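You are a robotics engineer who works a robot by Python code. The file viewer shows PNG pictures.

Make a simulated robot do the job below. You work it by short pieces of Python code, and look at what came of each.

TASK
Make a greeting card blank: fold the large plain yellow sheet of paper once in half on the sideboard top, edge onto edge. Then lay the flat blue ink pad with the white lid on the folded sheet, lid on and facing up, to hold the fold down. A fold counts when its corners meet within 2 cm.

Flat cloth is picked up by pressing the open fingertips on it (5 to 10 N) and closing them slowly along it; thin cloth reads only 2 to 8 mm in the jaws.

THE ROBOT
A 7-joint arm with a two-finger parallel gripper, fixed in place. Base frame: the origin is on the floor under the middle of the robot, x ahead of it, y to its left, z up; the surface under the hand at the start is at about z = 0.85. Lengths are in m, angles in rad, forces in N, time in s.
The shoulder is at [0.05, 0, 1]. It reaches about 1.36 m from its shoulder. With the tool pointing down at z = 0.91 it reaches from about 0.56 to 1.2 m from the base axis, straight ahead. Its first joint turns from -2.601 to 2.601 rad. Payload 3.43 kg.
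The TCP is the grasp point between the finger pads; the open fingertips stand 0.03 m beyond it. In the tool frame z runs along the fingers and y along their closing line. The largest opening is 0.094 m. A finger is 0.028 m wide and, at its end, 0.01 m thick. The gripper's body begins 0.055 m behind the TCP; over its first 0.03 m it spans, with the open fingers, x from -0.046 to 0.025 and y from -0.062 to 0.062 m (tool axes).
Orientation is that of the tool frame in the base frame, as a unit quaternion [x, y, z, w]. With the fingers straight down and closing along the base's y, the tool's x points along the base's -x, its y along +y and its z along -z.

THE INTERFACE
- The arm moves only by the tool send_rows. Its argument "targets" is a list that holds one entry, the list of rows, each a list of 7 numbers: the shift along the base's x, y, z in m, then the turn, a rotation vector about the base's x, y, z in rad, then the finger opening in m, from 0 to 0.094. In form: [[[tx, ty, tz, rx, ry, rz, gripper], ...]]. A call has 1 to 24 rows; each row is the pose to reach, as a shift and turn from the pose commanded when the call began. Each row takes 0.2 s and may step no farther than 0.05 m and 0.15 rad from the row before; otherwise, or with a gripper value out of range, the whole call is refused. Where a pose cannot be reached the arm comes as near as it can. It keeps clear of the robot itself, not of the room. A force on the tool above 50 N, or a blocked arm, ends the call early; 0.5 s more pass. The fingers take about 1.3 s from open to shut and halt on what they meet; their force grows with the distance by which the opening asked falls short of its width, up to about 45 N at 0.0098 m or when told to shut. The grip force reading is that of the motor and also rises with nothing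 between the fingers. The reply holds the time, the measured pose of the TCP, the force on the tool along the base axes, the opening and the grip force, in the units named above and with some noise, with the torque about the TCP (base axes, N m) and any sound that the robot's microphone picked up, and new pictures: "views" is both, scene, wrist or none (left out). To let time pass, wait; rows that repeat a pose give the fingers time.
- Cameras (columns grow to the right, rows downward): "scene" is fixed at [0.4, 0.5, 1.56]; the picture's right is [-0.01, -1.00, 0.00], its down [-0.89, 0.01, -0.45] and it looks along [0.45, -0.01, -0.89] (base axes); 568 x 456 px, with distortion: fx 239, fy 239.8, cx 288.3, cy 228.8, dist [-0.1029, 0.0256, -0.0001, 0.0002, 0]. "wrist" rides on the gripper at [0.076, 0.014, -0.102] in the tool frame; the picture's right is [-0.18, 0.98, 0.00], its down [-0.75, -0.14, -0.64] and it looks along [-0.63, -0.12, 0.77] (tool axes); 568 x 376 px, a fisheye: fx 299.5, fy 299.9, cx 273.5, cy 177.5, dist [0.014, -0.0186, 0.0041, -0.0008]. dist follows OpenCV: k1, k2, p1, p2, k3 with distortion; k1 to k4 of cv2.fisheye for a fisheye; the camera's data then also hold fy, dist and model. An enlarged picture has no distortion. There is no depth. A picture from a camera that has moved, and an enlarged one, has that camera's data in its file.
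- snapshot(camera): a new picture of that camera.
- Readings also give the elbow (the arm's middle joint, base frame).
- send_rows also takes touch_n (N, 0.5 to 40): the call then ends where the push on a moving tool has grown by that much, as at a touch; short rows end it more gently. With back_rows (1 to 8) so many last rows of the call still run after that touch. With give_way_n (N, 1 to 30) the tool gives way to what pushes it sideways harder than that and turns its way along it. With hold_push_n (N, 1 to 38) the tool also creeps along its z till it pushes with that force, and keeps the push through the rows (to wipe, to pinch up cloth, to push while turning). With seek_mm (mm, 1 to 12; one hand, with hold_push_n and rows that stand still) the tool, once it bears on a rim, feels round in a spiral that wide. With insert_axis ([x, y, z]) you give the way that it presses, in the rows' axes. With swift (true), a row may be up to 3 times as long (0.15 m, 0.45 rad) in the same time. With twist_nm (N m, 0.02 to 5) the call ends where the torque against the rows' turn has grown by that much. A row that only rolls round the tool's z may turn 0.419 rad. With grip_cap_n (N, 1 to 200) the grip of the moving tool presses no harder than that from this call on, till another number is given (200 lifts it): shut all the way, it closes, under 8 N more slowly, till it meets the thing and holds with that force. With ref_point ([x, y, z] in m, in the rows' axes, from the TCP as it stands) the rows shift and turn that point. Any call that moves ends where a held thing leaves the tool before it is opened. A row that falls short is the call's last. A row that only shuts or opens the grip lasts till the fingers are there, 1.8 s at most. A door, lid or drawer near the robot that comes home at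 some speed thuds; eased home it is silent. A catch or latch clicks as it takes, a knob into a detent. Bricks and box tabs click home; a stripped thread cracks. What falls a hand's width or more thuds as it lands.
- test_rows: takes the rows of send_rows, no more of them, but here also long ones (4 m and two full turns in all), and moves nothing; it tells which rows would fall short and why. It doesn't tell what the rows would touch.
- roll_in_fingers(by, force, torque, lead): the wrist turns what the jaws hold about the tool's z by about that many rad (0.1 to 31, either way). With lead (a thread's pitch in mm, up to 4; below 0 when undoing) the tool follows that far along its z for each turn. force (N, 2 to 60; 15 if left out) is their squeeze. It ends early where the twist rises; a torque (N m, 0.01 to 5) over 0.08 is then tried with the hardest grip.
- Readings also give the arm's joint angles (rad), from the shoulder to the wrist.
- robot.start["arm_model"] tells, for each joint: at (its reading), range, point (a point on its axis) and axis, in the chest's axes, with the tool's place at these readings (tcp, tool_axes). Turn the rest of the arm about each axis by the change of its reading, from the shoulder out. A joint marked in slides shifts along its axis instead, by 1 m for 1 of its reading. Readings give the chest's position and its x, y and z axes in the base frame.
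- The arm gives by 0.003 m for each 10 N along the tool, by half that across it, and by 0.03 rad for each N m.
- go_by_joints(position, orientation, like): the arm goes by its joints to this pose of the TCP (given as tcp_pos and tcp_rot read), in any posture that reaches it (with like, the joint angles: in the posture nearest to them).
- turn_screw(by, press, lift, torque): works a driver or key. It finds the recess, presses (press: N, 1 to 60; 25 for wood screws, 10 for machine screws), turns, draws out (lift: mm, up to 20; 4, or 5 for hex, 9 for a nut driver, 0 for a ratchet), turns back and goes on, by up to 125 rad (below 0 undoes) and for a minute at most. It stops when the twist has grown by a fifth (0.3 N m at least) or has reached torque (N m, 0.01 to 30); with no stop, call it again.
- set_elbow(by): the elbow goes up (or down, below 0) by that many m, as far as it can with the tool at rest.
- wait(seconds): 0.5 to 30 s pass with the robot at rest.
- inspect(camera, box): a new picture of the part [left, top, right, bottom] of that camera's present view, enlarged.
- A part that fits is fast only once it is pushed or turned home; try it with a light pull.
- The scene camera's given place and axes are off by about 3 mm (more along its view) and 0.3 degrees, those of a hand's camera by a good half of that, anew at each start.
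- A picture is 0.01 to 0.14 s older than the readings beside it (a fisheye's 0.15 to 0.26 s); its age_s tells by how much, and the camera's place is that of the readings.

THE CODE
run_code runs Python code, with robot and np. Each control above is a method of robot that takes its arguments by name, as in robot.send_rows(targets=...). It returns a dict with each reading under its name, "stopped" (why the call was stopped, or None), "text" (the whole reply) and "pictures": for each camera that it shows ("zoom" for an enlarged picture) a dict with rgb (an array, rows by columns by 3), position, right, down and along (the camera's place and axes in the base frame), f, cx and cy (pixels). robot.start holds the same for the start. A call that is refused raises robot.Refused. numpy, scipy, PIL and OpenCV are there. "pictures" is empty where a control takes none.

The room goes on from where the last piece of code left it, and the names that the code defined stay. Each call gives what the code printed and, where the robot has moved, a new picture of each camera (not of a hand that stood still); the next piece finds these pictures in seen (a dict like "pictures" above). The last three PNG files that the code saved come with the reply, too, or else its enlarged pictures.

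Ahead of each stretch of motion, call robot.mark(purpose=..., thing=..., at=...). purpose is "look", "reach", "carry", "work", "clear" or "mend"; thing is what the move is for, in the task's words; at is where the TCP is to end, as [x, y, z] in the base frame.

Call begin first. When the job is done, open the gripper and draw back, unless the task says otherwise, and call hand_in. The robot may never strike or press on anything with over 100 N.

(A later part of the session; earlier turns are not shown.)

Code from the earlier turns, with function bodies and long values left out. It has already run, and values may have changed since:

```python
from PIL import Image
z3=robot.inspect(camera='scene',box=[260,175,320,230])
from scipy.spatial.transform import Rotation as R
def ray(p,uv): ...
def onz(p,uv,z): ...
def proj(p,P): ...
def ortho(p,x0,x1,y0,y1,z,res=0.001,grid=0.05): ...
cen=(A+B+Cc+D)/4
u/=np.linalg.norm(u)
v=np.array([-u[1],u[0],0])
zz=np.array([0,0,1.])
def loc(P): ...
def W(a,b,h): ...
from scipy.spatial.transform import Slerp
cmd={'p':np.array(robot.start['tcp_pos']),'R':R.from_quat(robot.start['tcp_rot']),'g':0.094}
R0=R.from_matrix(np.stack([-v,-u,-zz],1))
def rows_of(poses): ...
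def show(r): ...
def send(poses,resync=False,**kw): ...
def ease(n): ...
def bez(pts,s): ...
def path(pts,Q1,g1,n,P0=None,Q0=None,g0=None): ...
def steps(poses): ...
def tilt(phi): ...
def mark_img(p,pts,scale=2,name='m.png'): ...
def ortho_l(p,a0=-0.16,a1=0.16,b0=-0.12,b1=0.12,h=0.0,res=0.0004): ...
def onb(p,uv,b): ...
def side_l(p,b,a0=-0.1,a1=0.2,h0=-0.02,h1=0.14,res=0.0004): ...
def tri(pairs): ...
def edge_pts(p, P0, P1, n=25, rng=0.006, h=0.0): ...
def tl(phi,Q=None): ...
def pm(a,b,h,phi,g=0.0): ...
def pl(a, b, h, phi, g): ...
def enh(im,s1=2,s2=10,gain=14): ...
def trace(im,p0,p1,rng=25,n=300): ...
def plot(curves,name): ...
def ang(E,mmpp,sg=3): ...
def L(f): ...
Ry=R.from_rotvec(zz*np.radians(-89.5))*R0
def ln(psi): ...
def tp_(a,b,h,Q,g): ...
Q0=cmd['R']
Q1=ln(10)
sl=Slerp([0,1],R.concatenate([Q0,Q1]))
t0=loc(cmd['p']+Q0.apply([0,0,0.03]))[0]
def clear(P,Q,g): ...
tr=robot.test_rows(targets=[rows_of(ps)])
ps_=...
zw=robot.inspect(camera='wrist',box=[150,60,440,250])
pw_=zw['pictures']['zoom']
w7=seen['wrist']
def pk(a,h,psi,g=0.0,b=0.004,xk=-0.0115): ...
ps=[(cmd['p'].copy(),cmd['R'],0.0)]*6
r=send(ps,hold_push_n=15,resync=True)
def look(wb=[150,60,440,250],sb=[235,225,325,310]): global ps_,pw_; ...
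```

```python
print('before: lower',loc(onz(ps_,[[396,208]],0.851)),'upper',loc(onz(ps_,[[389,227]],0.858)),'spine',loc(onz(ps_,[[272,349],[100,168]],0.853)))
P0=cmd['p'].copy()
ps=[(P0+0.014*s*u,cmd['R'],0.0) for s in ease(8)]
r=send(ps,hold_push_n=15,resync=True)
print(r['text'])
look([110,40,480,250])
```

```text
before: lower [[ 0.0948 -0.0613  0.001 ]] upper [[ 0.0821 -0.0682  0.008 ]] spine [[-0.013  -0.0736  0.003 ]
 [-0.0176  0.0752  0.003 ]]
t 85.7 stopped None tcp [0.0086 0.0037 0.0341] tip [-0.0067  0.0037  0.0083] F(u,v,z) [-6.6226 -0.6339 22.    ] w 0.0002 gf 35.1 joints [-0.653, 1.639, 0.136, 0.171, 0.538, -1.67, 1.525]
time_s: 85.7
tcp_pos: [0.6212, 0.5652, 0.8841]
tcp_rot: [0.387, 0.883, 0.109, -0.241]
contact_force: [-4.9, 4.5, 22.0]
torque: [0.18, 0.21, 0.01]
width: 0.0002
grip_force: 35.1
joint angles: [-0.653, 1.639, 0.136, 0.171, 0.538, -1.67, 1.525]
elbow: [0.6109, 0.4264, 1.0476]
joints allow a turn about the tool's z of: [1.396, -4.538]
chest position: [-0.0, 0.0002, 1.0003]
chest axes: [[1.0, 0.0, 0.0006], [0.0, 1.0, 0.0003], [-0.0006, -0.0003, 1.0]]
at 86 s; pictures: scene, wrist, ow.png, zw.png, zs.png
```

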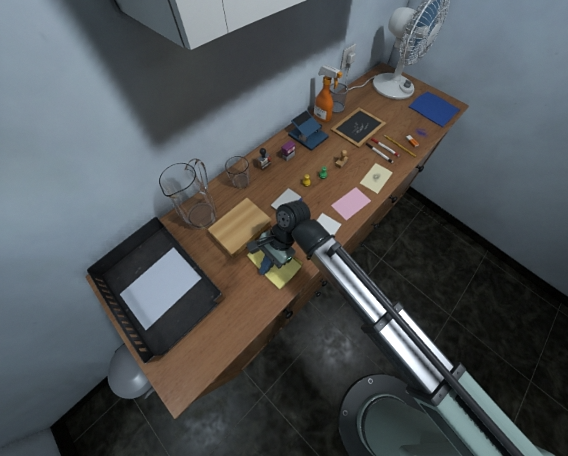

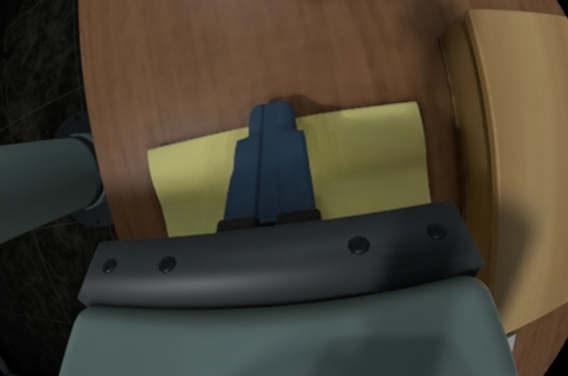

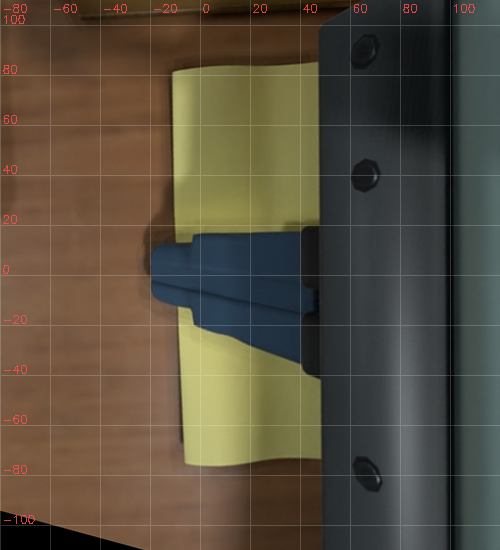

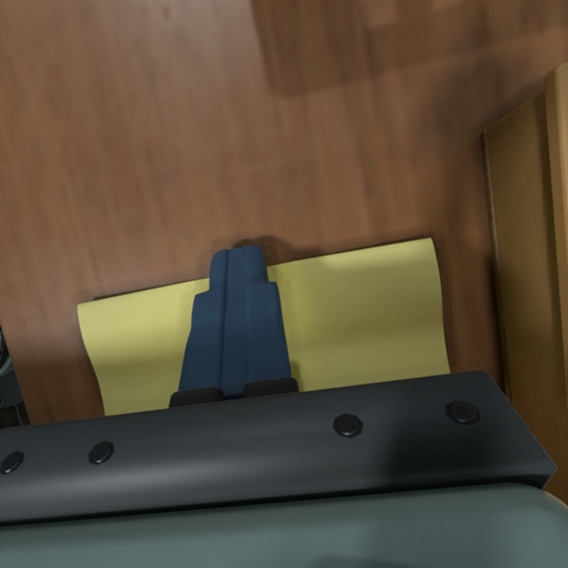

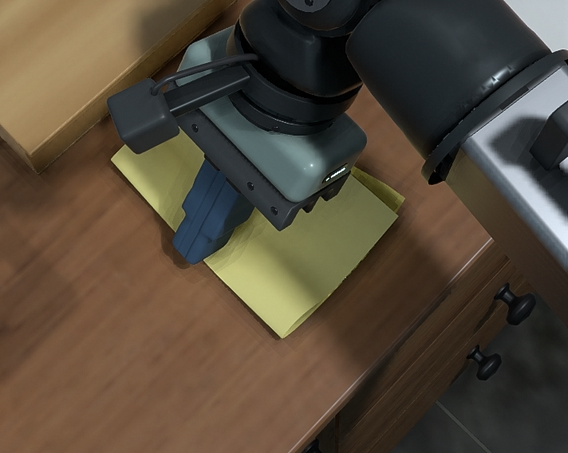

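```python
Pm=np.array(r['tcp_pos']);Qm=R.from_quat(r['tcp_rot'])
K=loc(Pm+Qm.apply([-0.014,0,0.03]))[0];print('K',K)
# rows are relative to the commanded pose, which leads the measured one by the arm's give
cmd['p']=Pm.copy()
ps=[pk(K[0]-0.003*s,K[2],30*(1-s),b=K[1],xk=-0.014) for s in ease(8)]
Pe,Qe,_=ps[-1]
ps+=[(Pe,Qe,0.0)]*2
print(steps(ps))
r=send(ps,hold_push_n=12,resync=True)
print(r['text'])
look([110,40,480,250])
```

```text
K [0.0053 0.0038 0.0012]
(np.float64(0.0038855693978511615), 0.10018628831405772)
t 87.9 stopped None tcp [-0.0068  0.0027  0.0315] tip [-0.0067  0.0028  0.0015] F(u,v,z) [-1.2635 -0.2085 12.6   ] w 0.0002 gf 34.3 joints [-0.799, 1.67, 0.136, 0.171, -0.003, -1.67, 1.628]
time_s: 87.9
tcp_pos: [0.6102, 0.576, 0.8815]
tcp_rot: [0.403, 0.915, 0.0, 0.002]
contact_force: [-1.0, 0.8, 12.6]
mean force: [0.32, -0.49, 11.35]
torque: [-0.09, -0.07, 0.01]
width: 0.0002
grip_force: 34.3
joint angles: [-0.799, 1.67, 0.136, 0.171, -0.003, -1.67, 1.628]
elbow: [0.5428, 0.5062, 1.0716]
joints allow a turn about the tool's z of: [1.222, -4.538]
chest position: [0.0003, 0.0003, 1.0003]
chest axes: [[1.0, 0.0, 0.0002], [0.0, 1.0, 0.0002], [-0.0002, -0.0002, 1.0]]
at 88 s; pictures: scene, wrist, ow.png, zw.png, zs.png
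```

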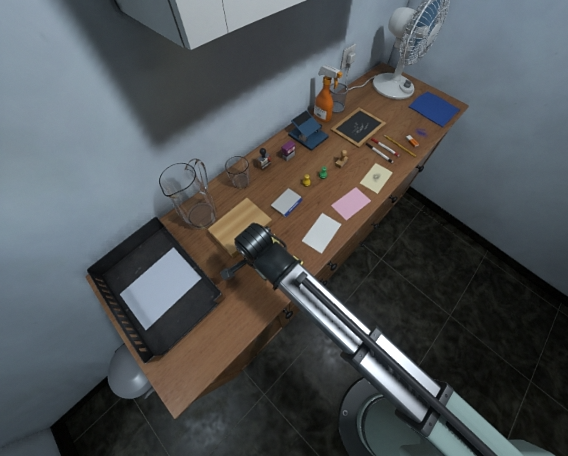

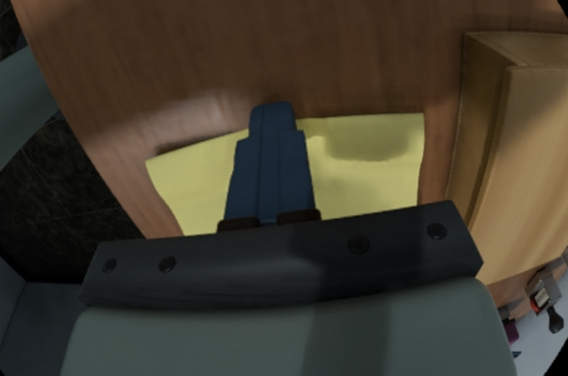

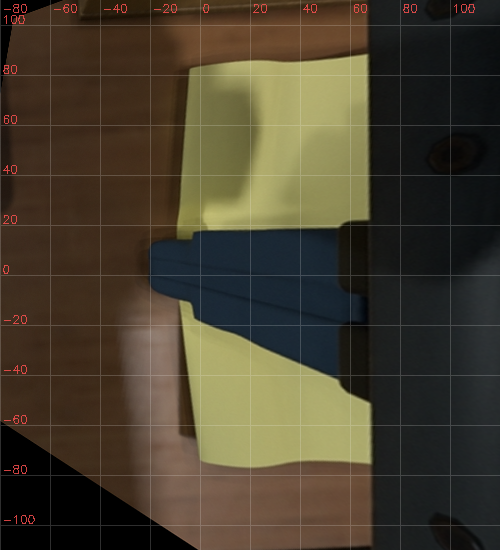

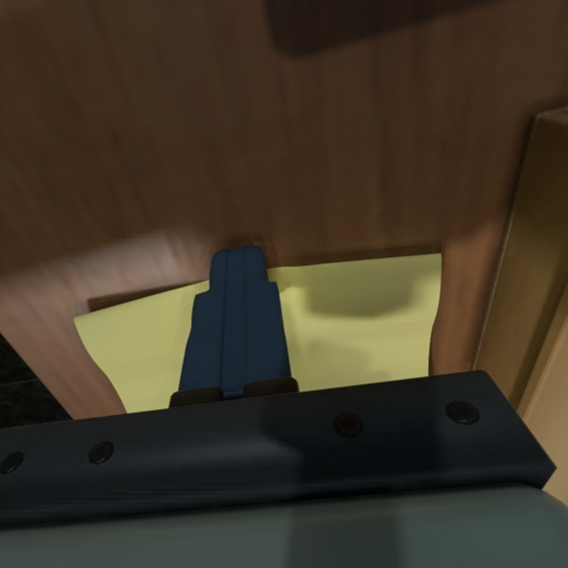

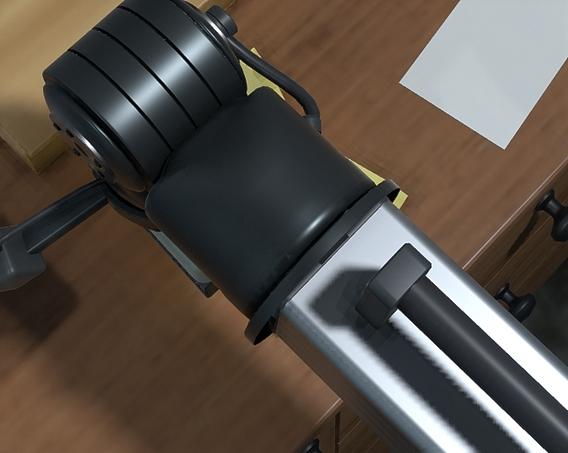

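```python
cmd['R']=ln(0)
P=cmd['p'].copy()
ps=[(P,cmd['R'],g) for g in np.linspace(0.008,0.094,12)]+[(P,cmd['R'],0.094)]
r=send(ps,hold_push_n=12,resync=True)
print(r['text'])
look([110,40,480,250])
```

```text
t 93.5 stopped None tcp [-0.0069  0.0041  0.0313] tip [-0.0068  0.0041  0.0013] F(u,v,z) [-0.3722  1.6797 12.9   ] w 0.0935 gf 0.1 joints [-0.801, 1.67, 0.136, 0.171, -0.007, -1.67, 1.632]
time_s: 93.5
tcp_pos: [0.6111, 0.577, 0.8813]
tcp_rot: [0.403, 0.915, 0.0, 0.003]
contact_force: [1.0, 1.4, 12.9]
mean force: [0.41, 0.22, 11.86]
torque: [-0.37, 0.27, 0.01]
width: 0.0935
grip_force: 0.1
joint angles: [-0.801, 1.67, 0.136, 0.171, -0.007, -1.67, 1.632]
elbow: [0.5427, 0.5034, 1.0668]
joints allow a turn about the tool's z of: [1.222, -4.538]
chest position: [0.0003, 0.0003, 1.0003]
chest axes: [[1.0, 0.0, 0.0002], [0.0, 1.0, 0.0002], [-0.0002, -0.0002, 1.0]]
at 94 s; pictures: scene, wrist, ow.png, zw.png, zs.png
```

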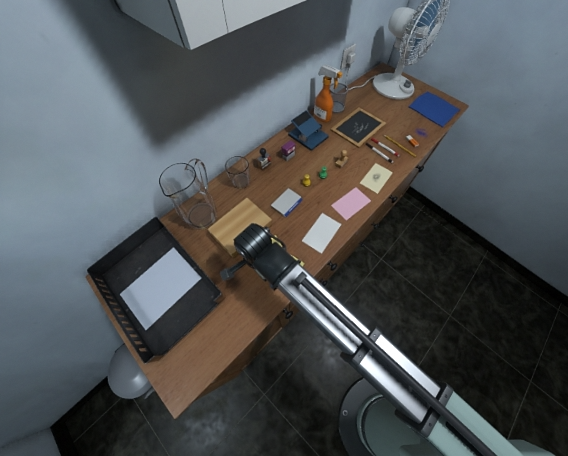

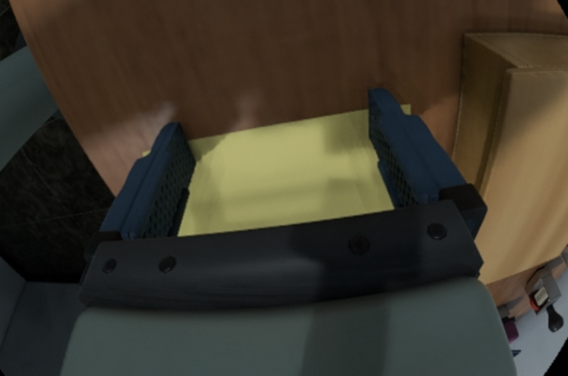

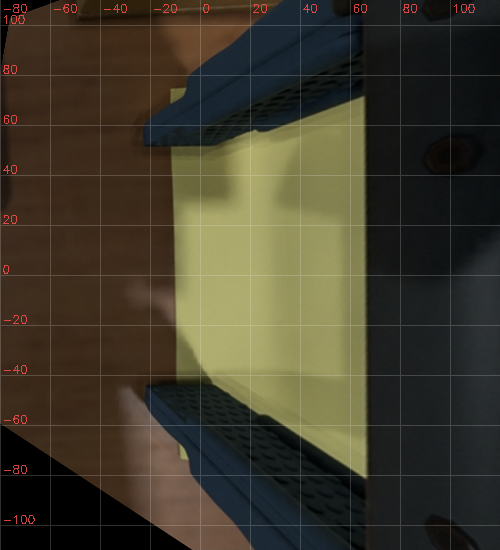

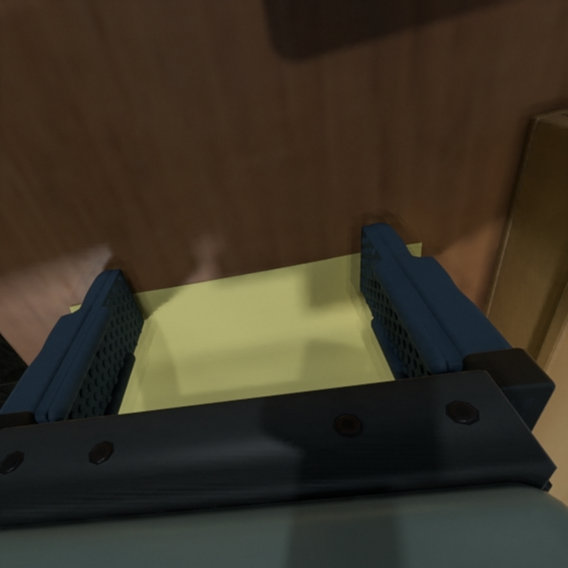

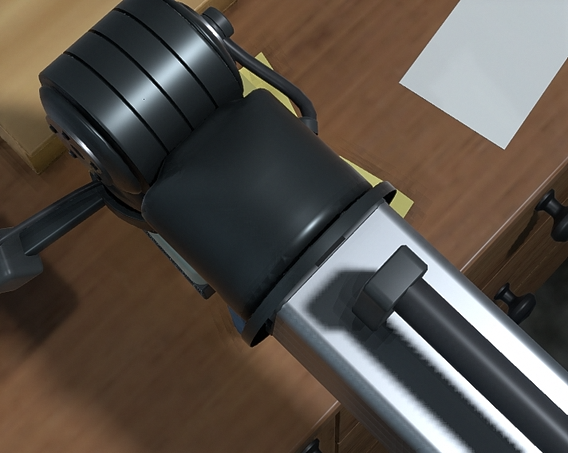

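```python
cmd['p']=np.array(r['tcp_pos'])-0.0045*zz   # the commanded pose lies deeper by the arm's give
cmd['R']=ln(0)
Rp=R.from_rotvec(zz*np.radians(-90+7.3))*R0
robot.mark(purpose='reach',thing='flat blue ink pad with the white lid',at=W(0.2117,0.134,0.033).tolist())
t0=np.array([-0.0068,0.0041,0.0013])
sl=Slerp([0,1],R.concatenate([cmd['R'],Rp]))
ps=[]
for s in ease(17):
    a,b,h=bez([t0,(-0.03,0.004,0.12),(-0.01,0.03,0.19),(0.19,0.125,0.13),(0.205,0.132,0.06)],s)
    ps.append(tp_(a,b,h,sl(min(s,1)),0.094-0.01*s if s>0.4 else 0.094))
ps=[(P,Q,0.094 if i<10 else 0.084) for i,(P,Q,g) in enumerate(ps)]
print(steps(ps));print([loc(P)[0].round(3).tolist() for P,Q,g in ps])
r=send(ps)
zw=robot.inspect(camera='wrist',box=[150,0,420,220]);pw_=zw['pictures']['zoom']
zs=robot.inspect(camera='scene',box=[245,228,320,300]);ps_=zs['pictures']['zoom']
Image.fromarray(pw_['rgb']).save('zw.png');Image.fromarray(ps_['rgb']).save('zs.png')
```

```text
(np.float64(0.03875762166590246), 0.010950629342728153)
[[-0.008, 0.004, 0.035], [-0.01, 0.004, 0.047], [-0.012, 0.005, 0.065], [-0.013, 0.007, 0.088], [-0.011, 0.011, 0.112], [-0.004, 0.018, 0.135], [0.011, 0.029, 0.153], [0.034, 0.044, 0.165], [0.064, 0.061, 0.168], [0.098, 0.079, 0.164], [0.131, 0.096, 0.154], [0.16, 0.11, 0.14], [0.181, 0.121, 0.125], [0.195, 0.127, 0.11], [0.202, 0.13, 0.099], [0.204, 0.132, 0.092], [0.205, 0.132, 0.09]]
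t 97.5 stopped None tcp [0.2042 0.1316 0.0875] tip [0.2041 0.1316 0.0575] F(u,v,z) [-0.1188 -0.4311 -0.2   ] w 0.084 gf 0.0 joints [-0.562, 1.716, 0.211, 0.243, 0.003, -1.717, 1.272]
at 98 s; pictures: scene, wrist, zw.png, zs.png
```

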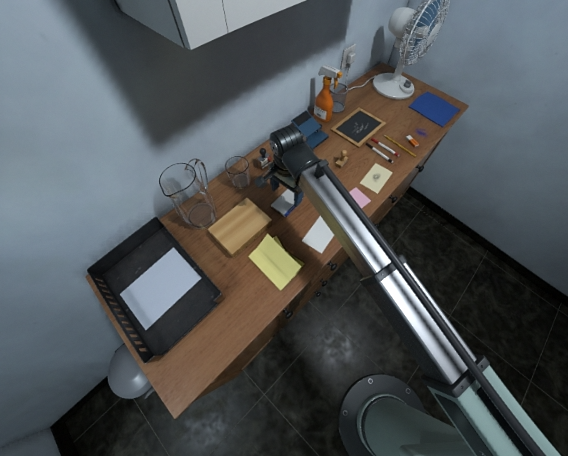

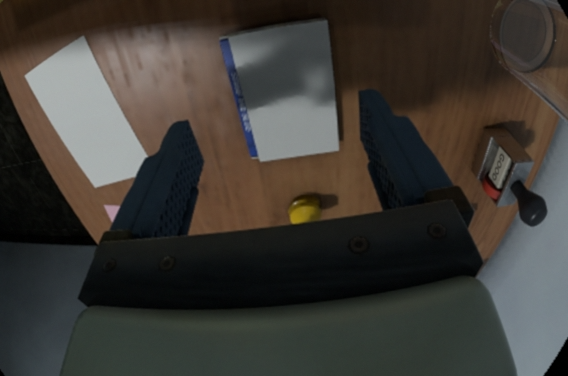

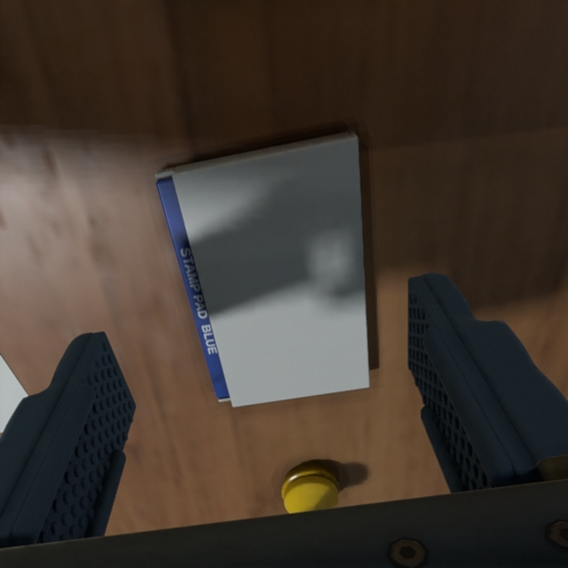

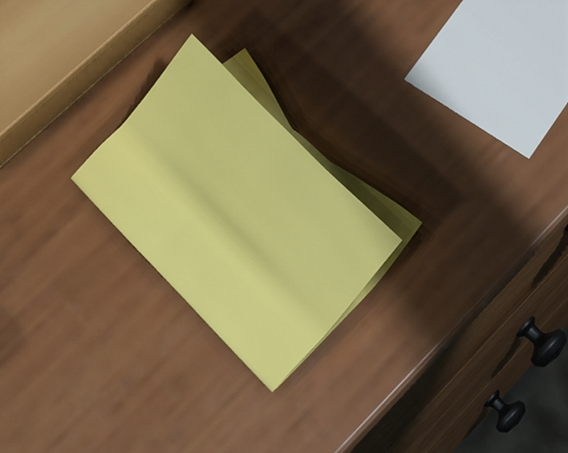

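```python
print('spine',loc(onz(ps_,[[272,391],[70,178]],0.8515)))
print('lower corners',loc(onz(ps_,[[422,224],[246,48],[293,130],[330,160]],0.851)))
for h in (0.02,0.03,0.04,0.05): print(h,loc(onz(ps_,[[402,240],[191,34]],0.85+h)))
pcard=ps_
q=z3['pictures']['zoom']
prs=[([126,251],[358,135]),([271,110],[369,387]),([376,182],[232,406]),([233,329],[172,174])]
LP=[]
for a_,b_ in prs:
    X,e=tri([(q,a_),(pw_,b_)]);LP.append(loc(X)[0]);print(loc(X),np.round(e,1))
for h in (0.012,0.015,0.018): 
    Z=loc(onz(pw_,[b for a,b in prs],0.85+h));print(h,Z.mean(0),[round(float(np.linalg.norm(Z[i]-Z[(i+1)%4])),4) for i in range(4)],np.degrees(np.arctan2(*(Z[1]+Z[2]-Z[0]-Z[3])[[1,0]])))
print('front bottom',loc(onz(pw_,[[155,176],[218,401]],0.85)))
print('tips',loc(onz(pw_,[[104,332],[409,278]],r['tcp_pos'][2]-0.03)))
ppad=pw_
a1=robot.inspect(camera='wrist',box=[205,10,285,70])
a2=robot.inspect(camera='scene',box=[268,185,308,220])
a3=robot.inspect(camera='wrist',box=[225,115,355,175])
```

```text
spine [[-0.0053 -0.0778  0.0015]
 [-0.0092  0.0699  0.0015]]
lower corners [[ 0.104  -0.0671  0.001 ]
 [ 0.1035  0.0641  0.001 ]
 [ 0.0906  0.0133  0.001 ]
 [ 0.0934 -0.0115  0.001 ]]
0.02 [[ 0.0862 -0.07    0.02  ]
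 [ 0.0828  0.082   0.02  ]]
0.03 [[ 0.0836 -0.0719  0.03  ]
 [ 0.0803  0.0778  0.03  ]]
0.04 [[ 0.081  -0.0739  0.04  ]
 [ 0.0778  0.0737  0.04  ]]
0.05 [[ 0.0785 -0.0758  0.05  ]
 [ 0.0752  0.0695  0.05  ]]
[[0.1632 0.1652 0.0022]] [ 7.1 10.8]
[[ 0.2646  0.18   -0.0048]] [1.1 0.9]
[[0.2674 0.1167 0.0028]] [1.1 1.1]
[[0.1704 0.1042 0.0047]] [5.6 7.7]
0.012 [0.2097 0.1412 0.012 ] [0.0952, 0.0594, 0.0942, 0.0594] 6.909877516292064
0.015 [0.2083 0.1411 0.015 ] [0.0936, 0.0584, 0.0927, 0.0584] 6.909877516292042
0.018 [0.2069 0.141  0.018 ] [0.092, 0.0574, 0.0911, 0.0574] 6.909877516292057
front bottom [[0.1694 0.0982 0.    ]
 [0.2657 0.11   0.    ]]
tips [[0.1975 0.0868 0.0575]
 [0.186  0.1738 0.0575]]
at 98 s; pictures: 117_zoom.png, 118_zoom.png, 119_zoom.png
```

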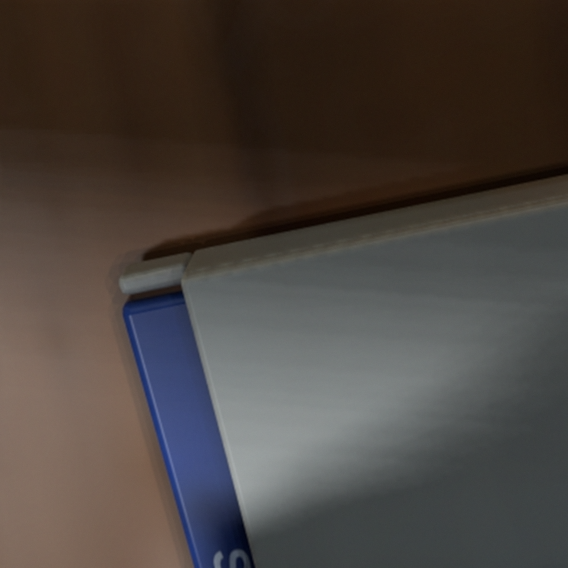

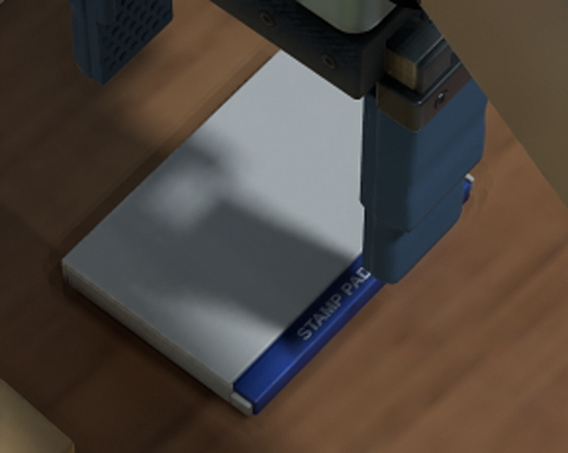

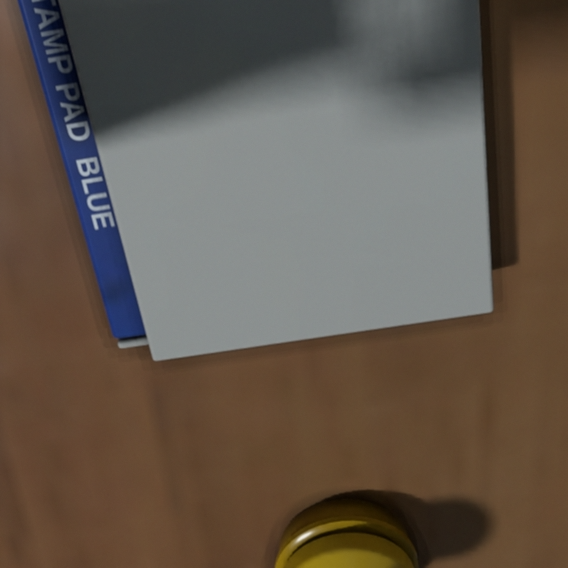

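```python
Z=loc(onz(ppad,[[358,135],[369,387],[219,401],[156,177]],0.859));print(Z,Z.mean(0),np.linalg.norm(Z[0]-Z[3]),np.linalg.norm(Z[1]-Z[2]))
pc=Z.mean(0)
cmd['p']=np.array(r['tcp_pos'])
Rp=R.from_rotvec(zz*np.radians(-90+6.9))*R0
ps=path([W(pc[0],pc[1],0.06),W(pc[0],pc[1],0.0325)],Rp,0.084,8)
r=send(ps)
```

```text
[[0.1594 0.1655 0.009 ]
 [0.2554 0.1771 0.009 ]
 [0.2592 0.1117 0.009 ]
 [0.1678 0.1002 0.009 ]] [0.2104 0.1386 0.009 ] 0.06582699187309846 0.0655721990270512
t 99.5 stopped None tcp [0.2113 0.1375 0.0346] tip [0.2111 0.1375 0.0046] F(u,v,z) [-0.3568  0.0519  0.3   ] w 0.084 gf 0.1 joints [-0.559, 1.66, 0.213, 0.243, 0.003, -1.66, 1.276]
at 99 s; pictures: scene, wrist
```

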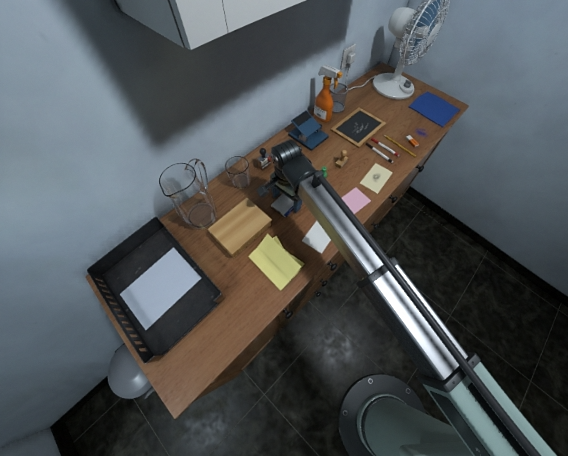

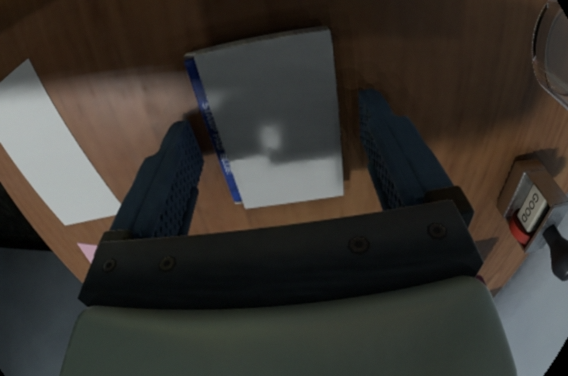

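```python
w8=seen['wrist']
Z=loc(onz(w8,[[330,29],[344,195],[235,203],[184,57]],0.859));print(Z,Z.mean(0))
T=loc(onz(w8,[[187,121],[359,91]],r['tcp_pos'][2]-0.03));print(T,T.mean(0))
n_=np.array([-np.sin(np.radians(6.9)),np.cos(np.radians(6.9)),0])
off=float((Z.mean(0)-T.mean(0))@n_);print('offset across',off)
off=float(np.clip(off,-0.004,0.004))
P=cmd['p']+off*(n_[0]*u+n_[1]*v)-0.003*zz
ps=[(cmd['p']+0.6*(P-cmd['p']),Rp,0.080),(P,Rp,0.075),(P,Rp,0.070),(P,Rp,0.0),(P,Rp,0.0)]
r=send(ps,grip_cap_n=15)
```

```text
[[0.1601 0.1643 0.009 ]
 [0.2559 0.1763 0.009 ]
 [0.2581 0.1107 0.009 ]
 [0.1678 0.1    0.009 ]] [0.2105 0.1378 0.009 ]
[[0.2028 0.093  0.0046]
 [0.1917 0.1799 0.0046]] [0.1973 0.1364 0.0046]
offset across -0.00022025020008634632
t 105.7 stopped None tcp [0.2127 0.1383 0.0317] tip [0.2126 0.1383 0.0017] F(u,v,z) [ 0.8249  0.4685 -0.1   ] w 0.0649 gf 12.5 joints [-0.559, 1.655, 0.213, 0.243, 0.003, -1.656, 1.276]
at 106 s; pictures: scene, wrist
```

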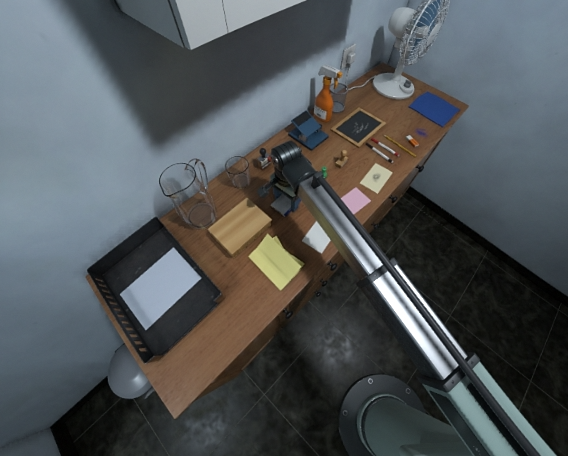

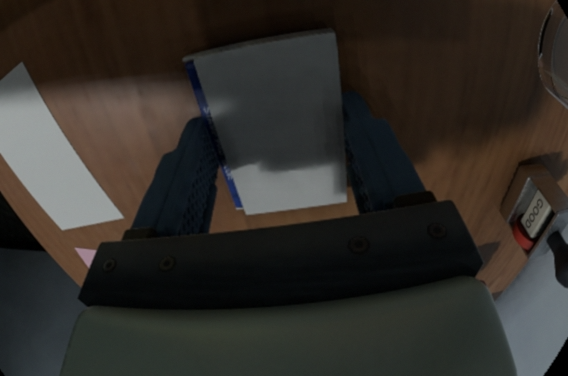

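```python
cmd['p']=np.array(r['tcp_pos'])
Rc=R.from_rotvec(zz*np.radians(1.5))*R0
robot.mark(purpose='carry',thing='flat blue ink pad with the white lid',at=W(0.054,0.0,0.035).tolist())
t0=loc(cmd['p']-0.03*zz)[0]
sl=Slerp([0,1],R.concatenate([Rp,Rc]))
ps=[];n=20
for i,s in enumerate(ease(n)):
    a,b,h=bez([t0,t0+[0,0,0.10],(0.06,0.02,0.11),(0.046,0.001,0.056)],s)
    f=np.clip((i+1-2)/(n-2),0,1);f=(1-np.cos(np.pi*f))/2
    ps.append(tp_(a,b,h,sl(f),0.0))
print(steps(ps))
r=send(ps)
zw=robot.inspect(camera='wrist',box=[100,0,460,240]);pw_=zw['pictures']['zoom']
Image.fromarray(ortho_l(pw_,a0=-0.06,a1=0.16,b0=-0.11,b1=0.11,h=0.002,res=0.0004)).save('ow.png');Image.fromarray(pw_['rgb']).save('zw.png')
```

```text
(np.float64(0.024161373674290988), 0.1281999822279058)
t 110.5 stopped None tcp [ 0.0429 -0.      0.0859] tip [0.0429 0.     0.0559] F(u,v,z) [ 0.1857  0.5055 -0.5   ] w 0.0649 gf 12.5 joints [-0.737, 1.738, 0.141, 0.169, 0.002, -1.737, -0.023]
at 111 s; pictures: scene, wrist, ow.png, zw.png
```

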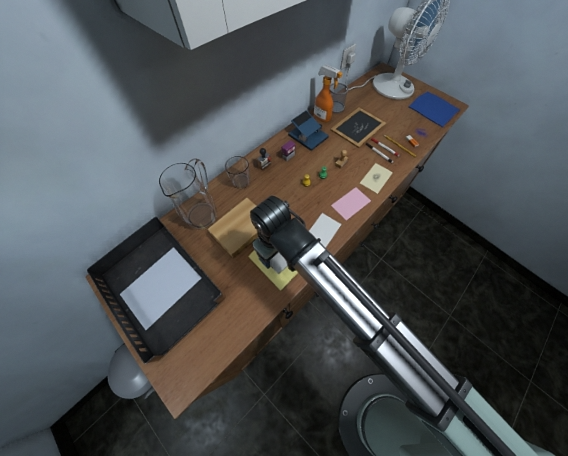

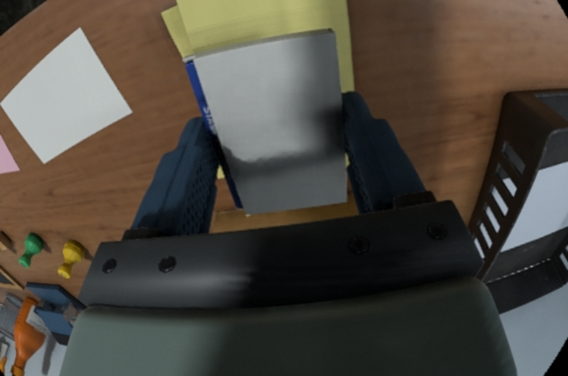

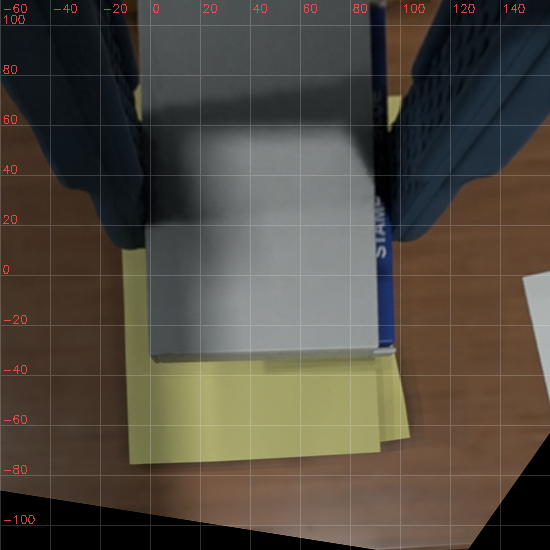

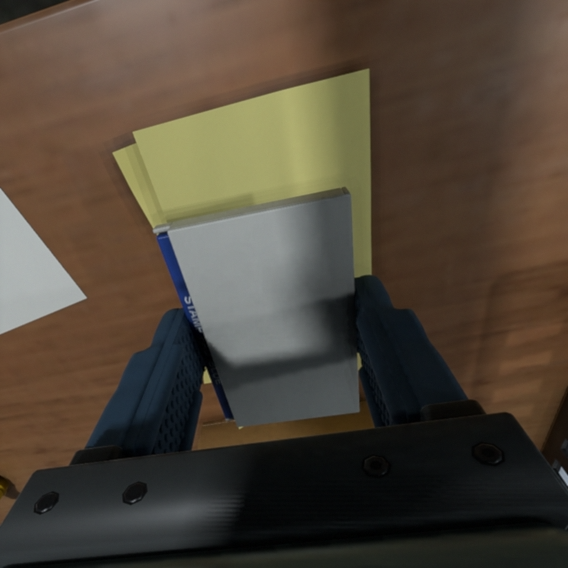

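```python
cmd['p']=np.array(r['tcp_pos'])
ps=[]
for h in (0.048,0.038,0.028,0.019,0.012,0.008,0.006,0.004,0.002,0.0,-0.002):
    hb=np.clip(h-0.004,0,0.04)
    a=0.0535-(0.095-np.sqrt(0.095**2-hb**2))
    ps.append(tp_(a,-0.002,h,Rc,0.0))
r=send(ps,touch_n=6)
print(r['text'])
zw=robot.inspect(camera='wrist',box=[60,0,460,240]);pw_=zw['pictures']['zoom']
Image.fromarray(ortho_l(pw_,a0=-0.06,a1=0.16,b0=-0.11,b1=0.11,h=0.002,res=0.0004)).save('ow.png');Image.fromarray(pw_['rgb']).save('zw.png')
```

```text
t 116.5 stopped stopped in row 11: the force on the tool changed by as much as was asked; the commanded pose now lies on the row's line, as far along as the tool got tcp [ 0.0564 -0.0021  0.0331] tip [ 0.0564 -0.002   0.0031] F(u,v,z) [ 0.5055 -0.1857  1.6   ] w 0.0649 gf 12.6 joints [-0.721, 1.674, 0.136, 0.164, 0.002, -1.672, -0.038]
time_s: 116.5
tcp_pos: [0.6489, 0.5258, 0.8831]
tcp_rot: [-0.37, 0.929, 0.0, 0.001]
contact_force: [0.2, -0.5, 1.6]
torque: [-0.05, 0.0, -0.03]
width: 0.0649
grip_force: 12.6
joint angles: [-0.721, 1.674, 0.136, 0.164, 0.002, -1.672, -0.038]
elbow: [0.5727, 0.4602, 1.0689]
joints allow a turn about the tool's z of: [2.967, -2.967]
chest position: [0.0005, 0.0005, 1.0003]
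chest axes: [[1.0, 0.0, 0.0], [0.0, 1.0, 0.0], [0.0, 0.0, 1.0]]
stopped in row 11: the force on the tool changed by as much as was asked; the commanded pose now lies on the row's line, as far along as the tool got
at 117 s; pictures: scene, wrist, ow.png, zw.png
```

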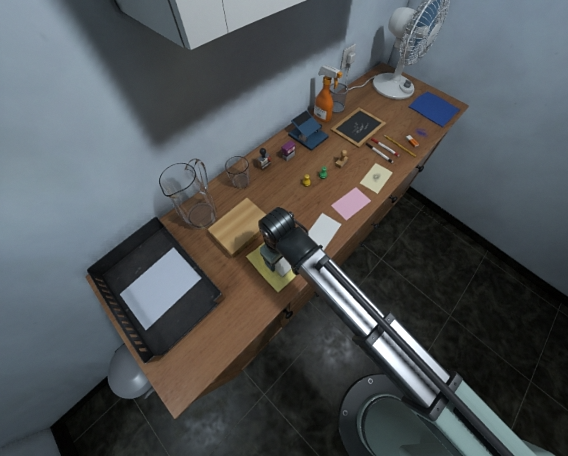

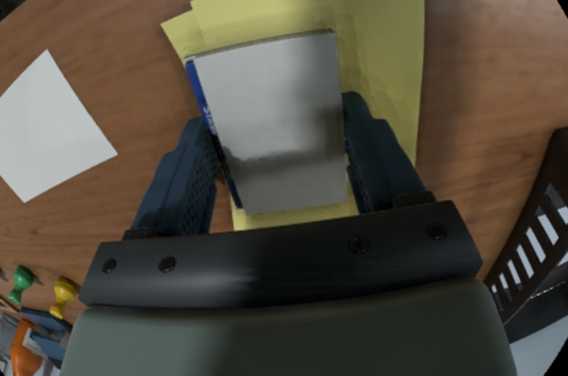

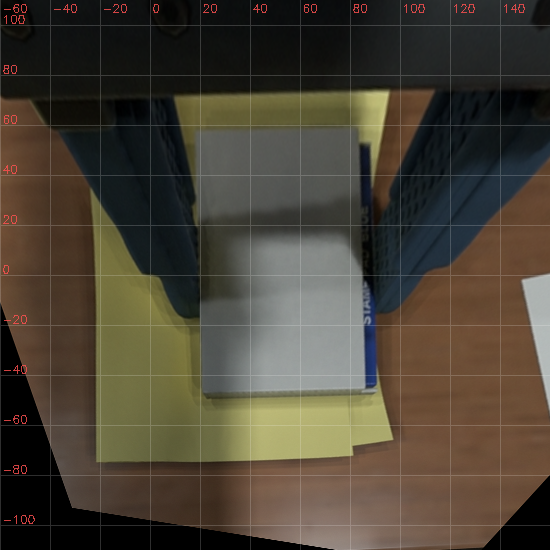

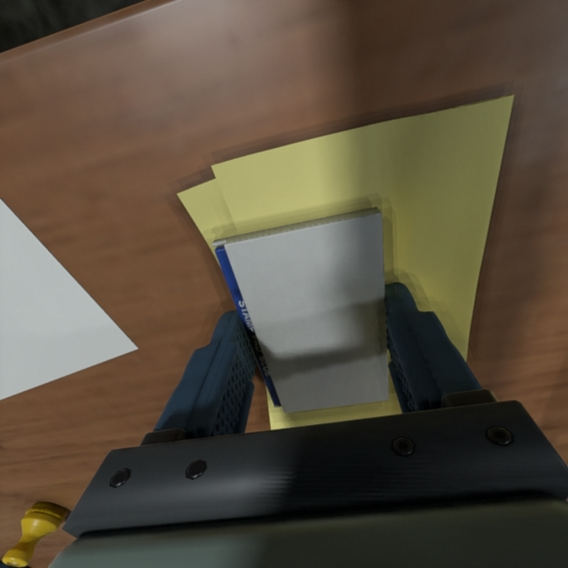

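```python
c1=robot.inspect(camera='wrist',box=[150,0,230,60])['pictures']['zoom']
c2=robot.inspect(camera='wrist',box=[205,175,285,240])['pictures']['zoom']
c3=robot.inspect(camera='scene',box=[240,228,320,300])['pictures']['zoom']
```

```text
at 119 s; pictures: 130_zoom.png, 131_zoom.png, 132_zoom.png
```

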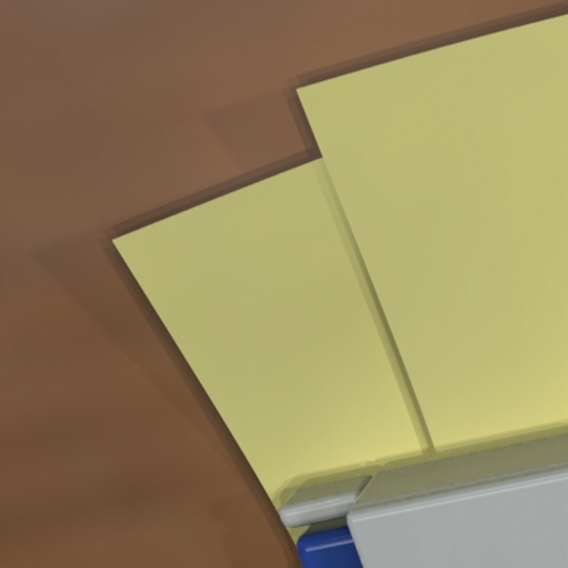

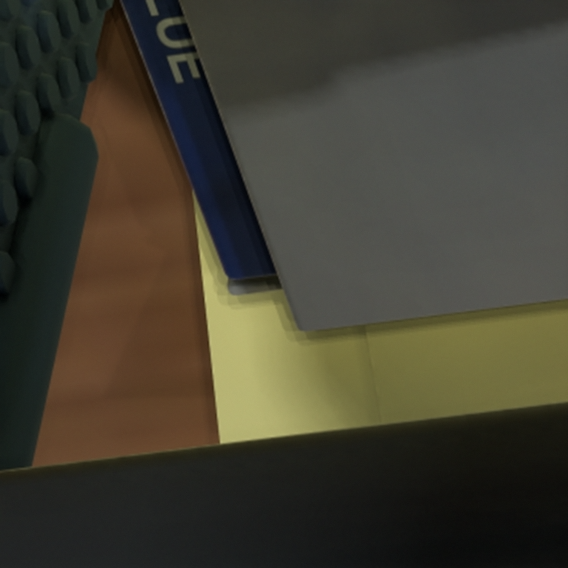

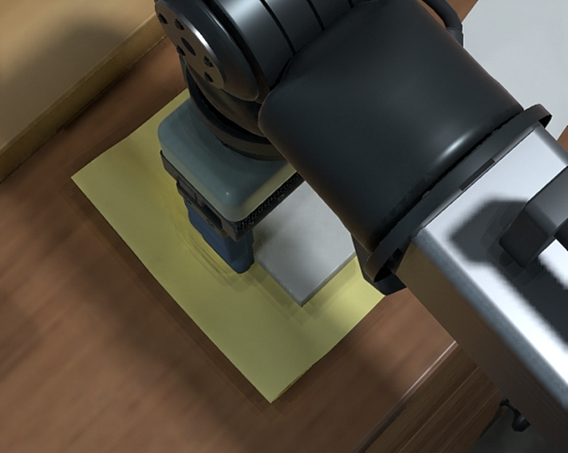

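```python
for h in (0.002,0.008):
    F=loc(onz(c1,[[297,89],[112,240]],0.85+h));print(h,'front up,low',F.tolist(),np.round((F[1]-F[0])*1000,1))
    Bk=loc(onz(c2,[[381,421],[219,443],[366,326],[193,190]],0.85+h));print(h,'back',np.round(Bk,4).tolist(),np.round((Bk[1]-Bk[0])*1000,1))
print('shadows',loc(onz(c1,[[205,114],[32,251]],0.85)))
print('spine scene',loc(onz(c3,[[272,403],[71,178]],0.86)),loc(onz(c3,[[272,403],[71,178]],0.85)))
print('spine wrist',loc(onz(pw_,[[515,95]],0.86)),loc(onz(pw_,[[515,95]],0.85)))
print(loc(c1['position']))
```

```text
0.002 front up,low [[0.07957510676166242, -0.07183862964614983, 0.0020000000000000018], [0.09559840255682993, -0.0654861530767179, 0.0020000000000000018]] [16.   6.4  0. ]
0.002 back [[0.0778, 0.0733, 0.002], [0.0942, 0.074, 0.002], [0.0766, 0.0598, 0.002], [0.0882, 0.0402, 0.002]] [16.4  0.7  0. ]
0.008 front up,low [[0.07792824542400453, -0.07217456891981189, 0.008000000000000007], [0.09322540998978379, -0.06610996893207638, 0.008000000000000007]] [15.3  6.1  0. ]
0.008 back [[0.0763, 0.0664, 0.008], [0.0919, 0.0671, 0.008], [0.0751, 0.0535, 0.008], [0.0862, 0.0348, 0.008]] [15.7  0.7  0. ]
shadows [[ 0.0869 -0.0714  0.    ]
 [ 0.1023 -0.0655  0.    ]]
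spine scene [[-0.0155 -0.0786  0.01  ]
 [-0.0158  0.0716  0.01  ]] [[-0.0145 -0.0768  0.    ]
 [-0.0147  0.0755  0.    ]]
spine wrist [[-0.0182 -0.0748  0.01  ]] [[-0.0231 -0.0744  0.    ]]
[[ 0.0432 -0.0793  0.1344]]
at 119 s; pictures: none, as the robot has not moved
```

```python
cmd['R']=Rc
P0=cmd['p'].copy()
robot.mark(purpose='carry',thing='flat blue ink pad with the white lid',at=(P0-0.011*u).tolist())
ps=[(P0+da*u+dz*zz,Rc,0.0) for da,dz in ((-0.0005,0.003),(-0.004,0.005),(-0.009,0.005),(-0.0125,0.004),(-0.013,0.002),(-0.013,0.0),(-0.013,-0.002),(-0.013,-0.004))]
r=send(ps,touch_n=4)
zw=robot.inspect(camera='wrist',box=[60,0,460,240]);pw_=zw['pictures']['zoom']
Image.fromarray(ortho_l(pw_,a0=-0.06,a1=0.16,b0=-0.11,b1=0.11,h=0.005,res=0.0004)).save('ow.png');Image.fromarray(pw_['rgb']).save('zw.png')
```

```text
t 121.7 stopped stopped in row 8: the force on the tool changed by as much as was asked; the commanded pose now lies on the row's line, as far along as the tool got tcp [ 0.0431 -0.0015  0.0318] tip [ 0.0431 -0.0015  0.0018] F(u,v,z) [0.1412 0.0075 1.5   ] w 0.0649 gf 13.0 joints [-0.738, 1.674, 0.136, 0.164, 0.0, -1.67, -0.021]
at 122 s; pictures: scene, wrist, ow.png, zw.png
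```

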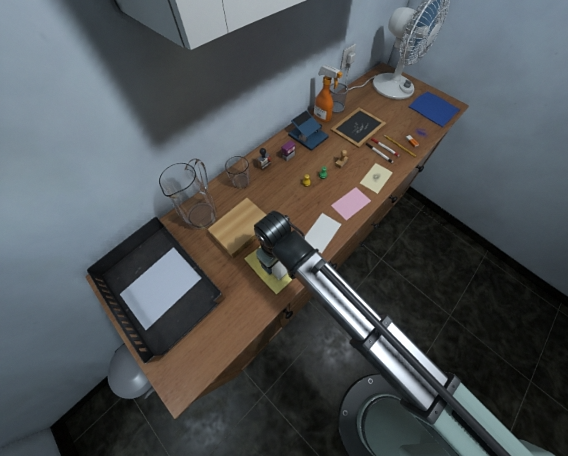

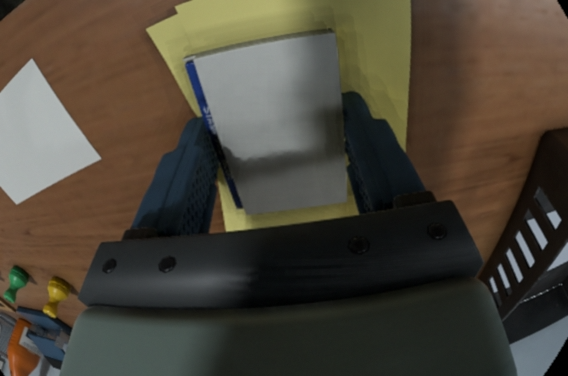

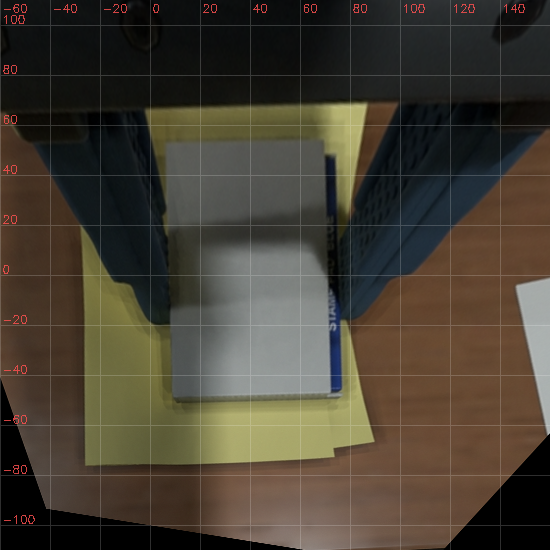

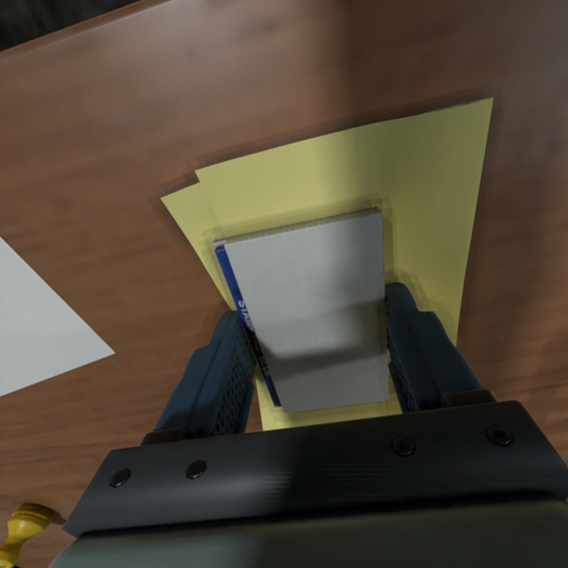

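```python
cmd['R']=Rc
P0=cmd['p'].copy()
robot.mark(purpose='clear',thing='flat blue ink pad with the white lid',at=W(0.07,0.012,0.125).tolist())
ps=[(P0+0.0005*zz,Rc,0.074),(P0+0.001*zz,Rc,0.074)]
for s in ease(9):
    ps.append((bez([P0+0.001*zz,P0+0.07*zz,W(0.07,0.012,0.125)],s),Rc,0.074 if s<0.3 else 0.094))
r=send(ps)
zw=robot.inspect(camera='wrist',box=[150,0,440,200]);pw_=zw['pictures']['zoom']
zs=robot.inspect(camera='scene',box=[240,228,320,300]);ps_=zs['pictures']['zoom']
Image.fromarray(ortho_l(pw_,a0=-0.06,a1=0.16,b0=-0.11,b1=0.11,h=0.005,res=0.0004)).save('ow.png');Image.fromarray(pw_['rgb']).save('zw.png');Image.fromarray(ps_['rgb']).save('zs.png')
```

```text
t 125.4 stopped None tcp [0.0677 0.0118 0.1255] tip [0.0676 0.0119 0.0955] F(u,v,z) [ 0.2899 -0.1263  0.2   ] w 0.0934 gf 0.1 joints [-0.707, 1.784, 0.15, 0.178, 0.0, -1.78, -0.052]
at 125 s; pictures: scene, wrist, ow.png, zw.png, zs.png
```

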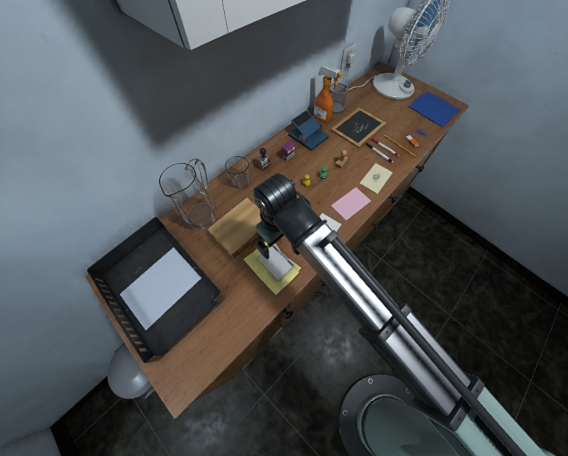

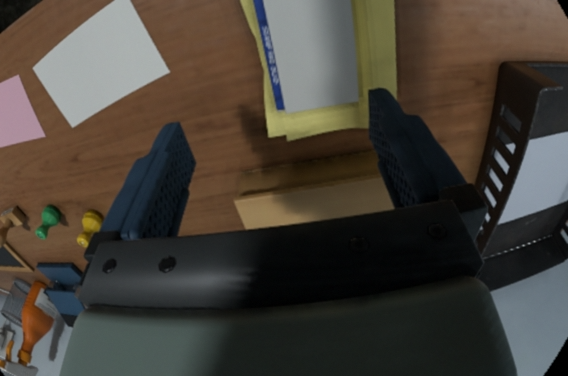

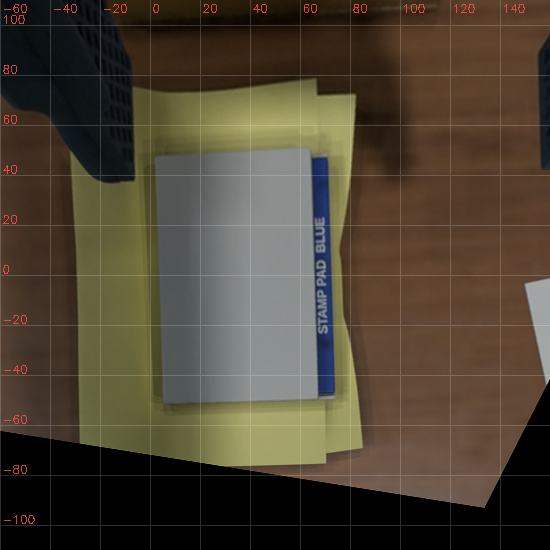

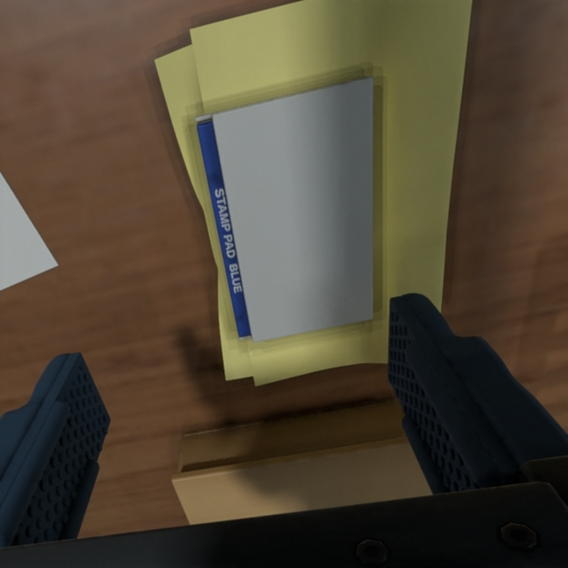

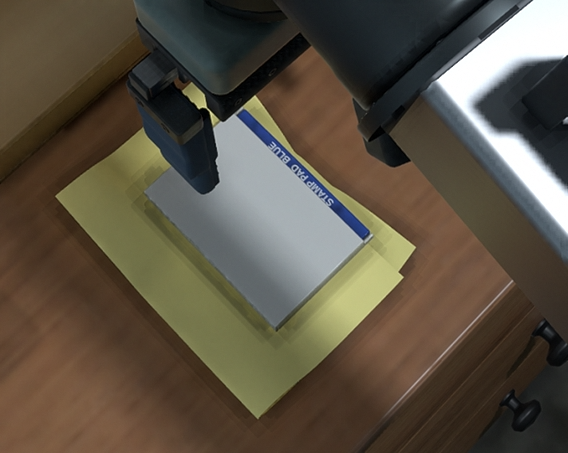

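```python
wf=pw_
wb=robot.inspect(camera='wrist',box=[250,100,320,155])['pictures']['zoom']
cmd['p']=np.array(r['tcp_pos'])
robot.mark(purpose='clear',thing='flat blue ink pad with the white lid',at=W(0.17,0.0,0.22).tolist())
r=send(path([W(0.09,0.01,0.19),W(0.17,0.0,0.22)],Rc,0.094,8))
sf=robot.inspect(camera='scene',box=[280,255,312,283])['pictures']['zoom']
sb=robot.inspect(camera='scene',box=[255,228,287,256])['pictures']['zoom']
Image.fromarray(wb['rgb']).save('wb.png');Image.fromarray(sf['rgb']).save('sf.png');Image.fromarray(sb['rgb']).save('sb.png')
```

```text
t 127.5 stopped None tcp [0.1704 0.0016 0.2179] tip [0.1704 0.0018 0.1879] F(u,v,z) [ 0.6467 -0.1782  0.    ] w 0.0934 gf 0.1 joints [-0.578, 1.892, 0.162, 0.188, 0.002, -1.888, -0.182]
at 127 s; pictures: scene, wrist, wb.png, sf.png, sb.png
```

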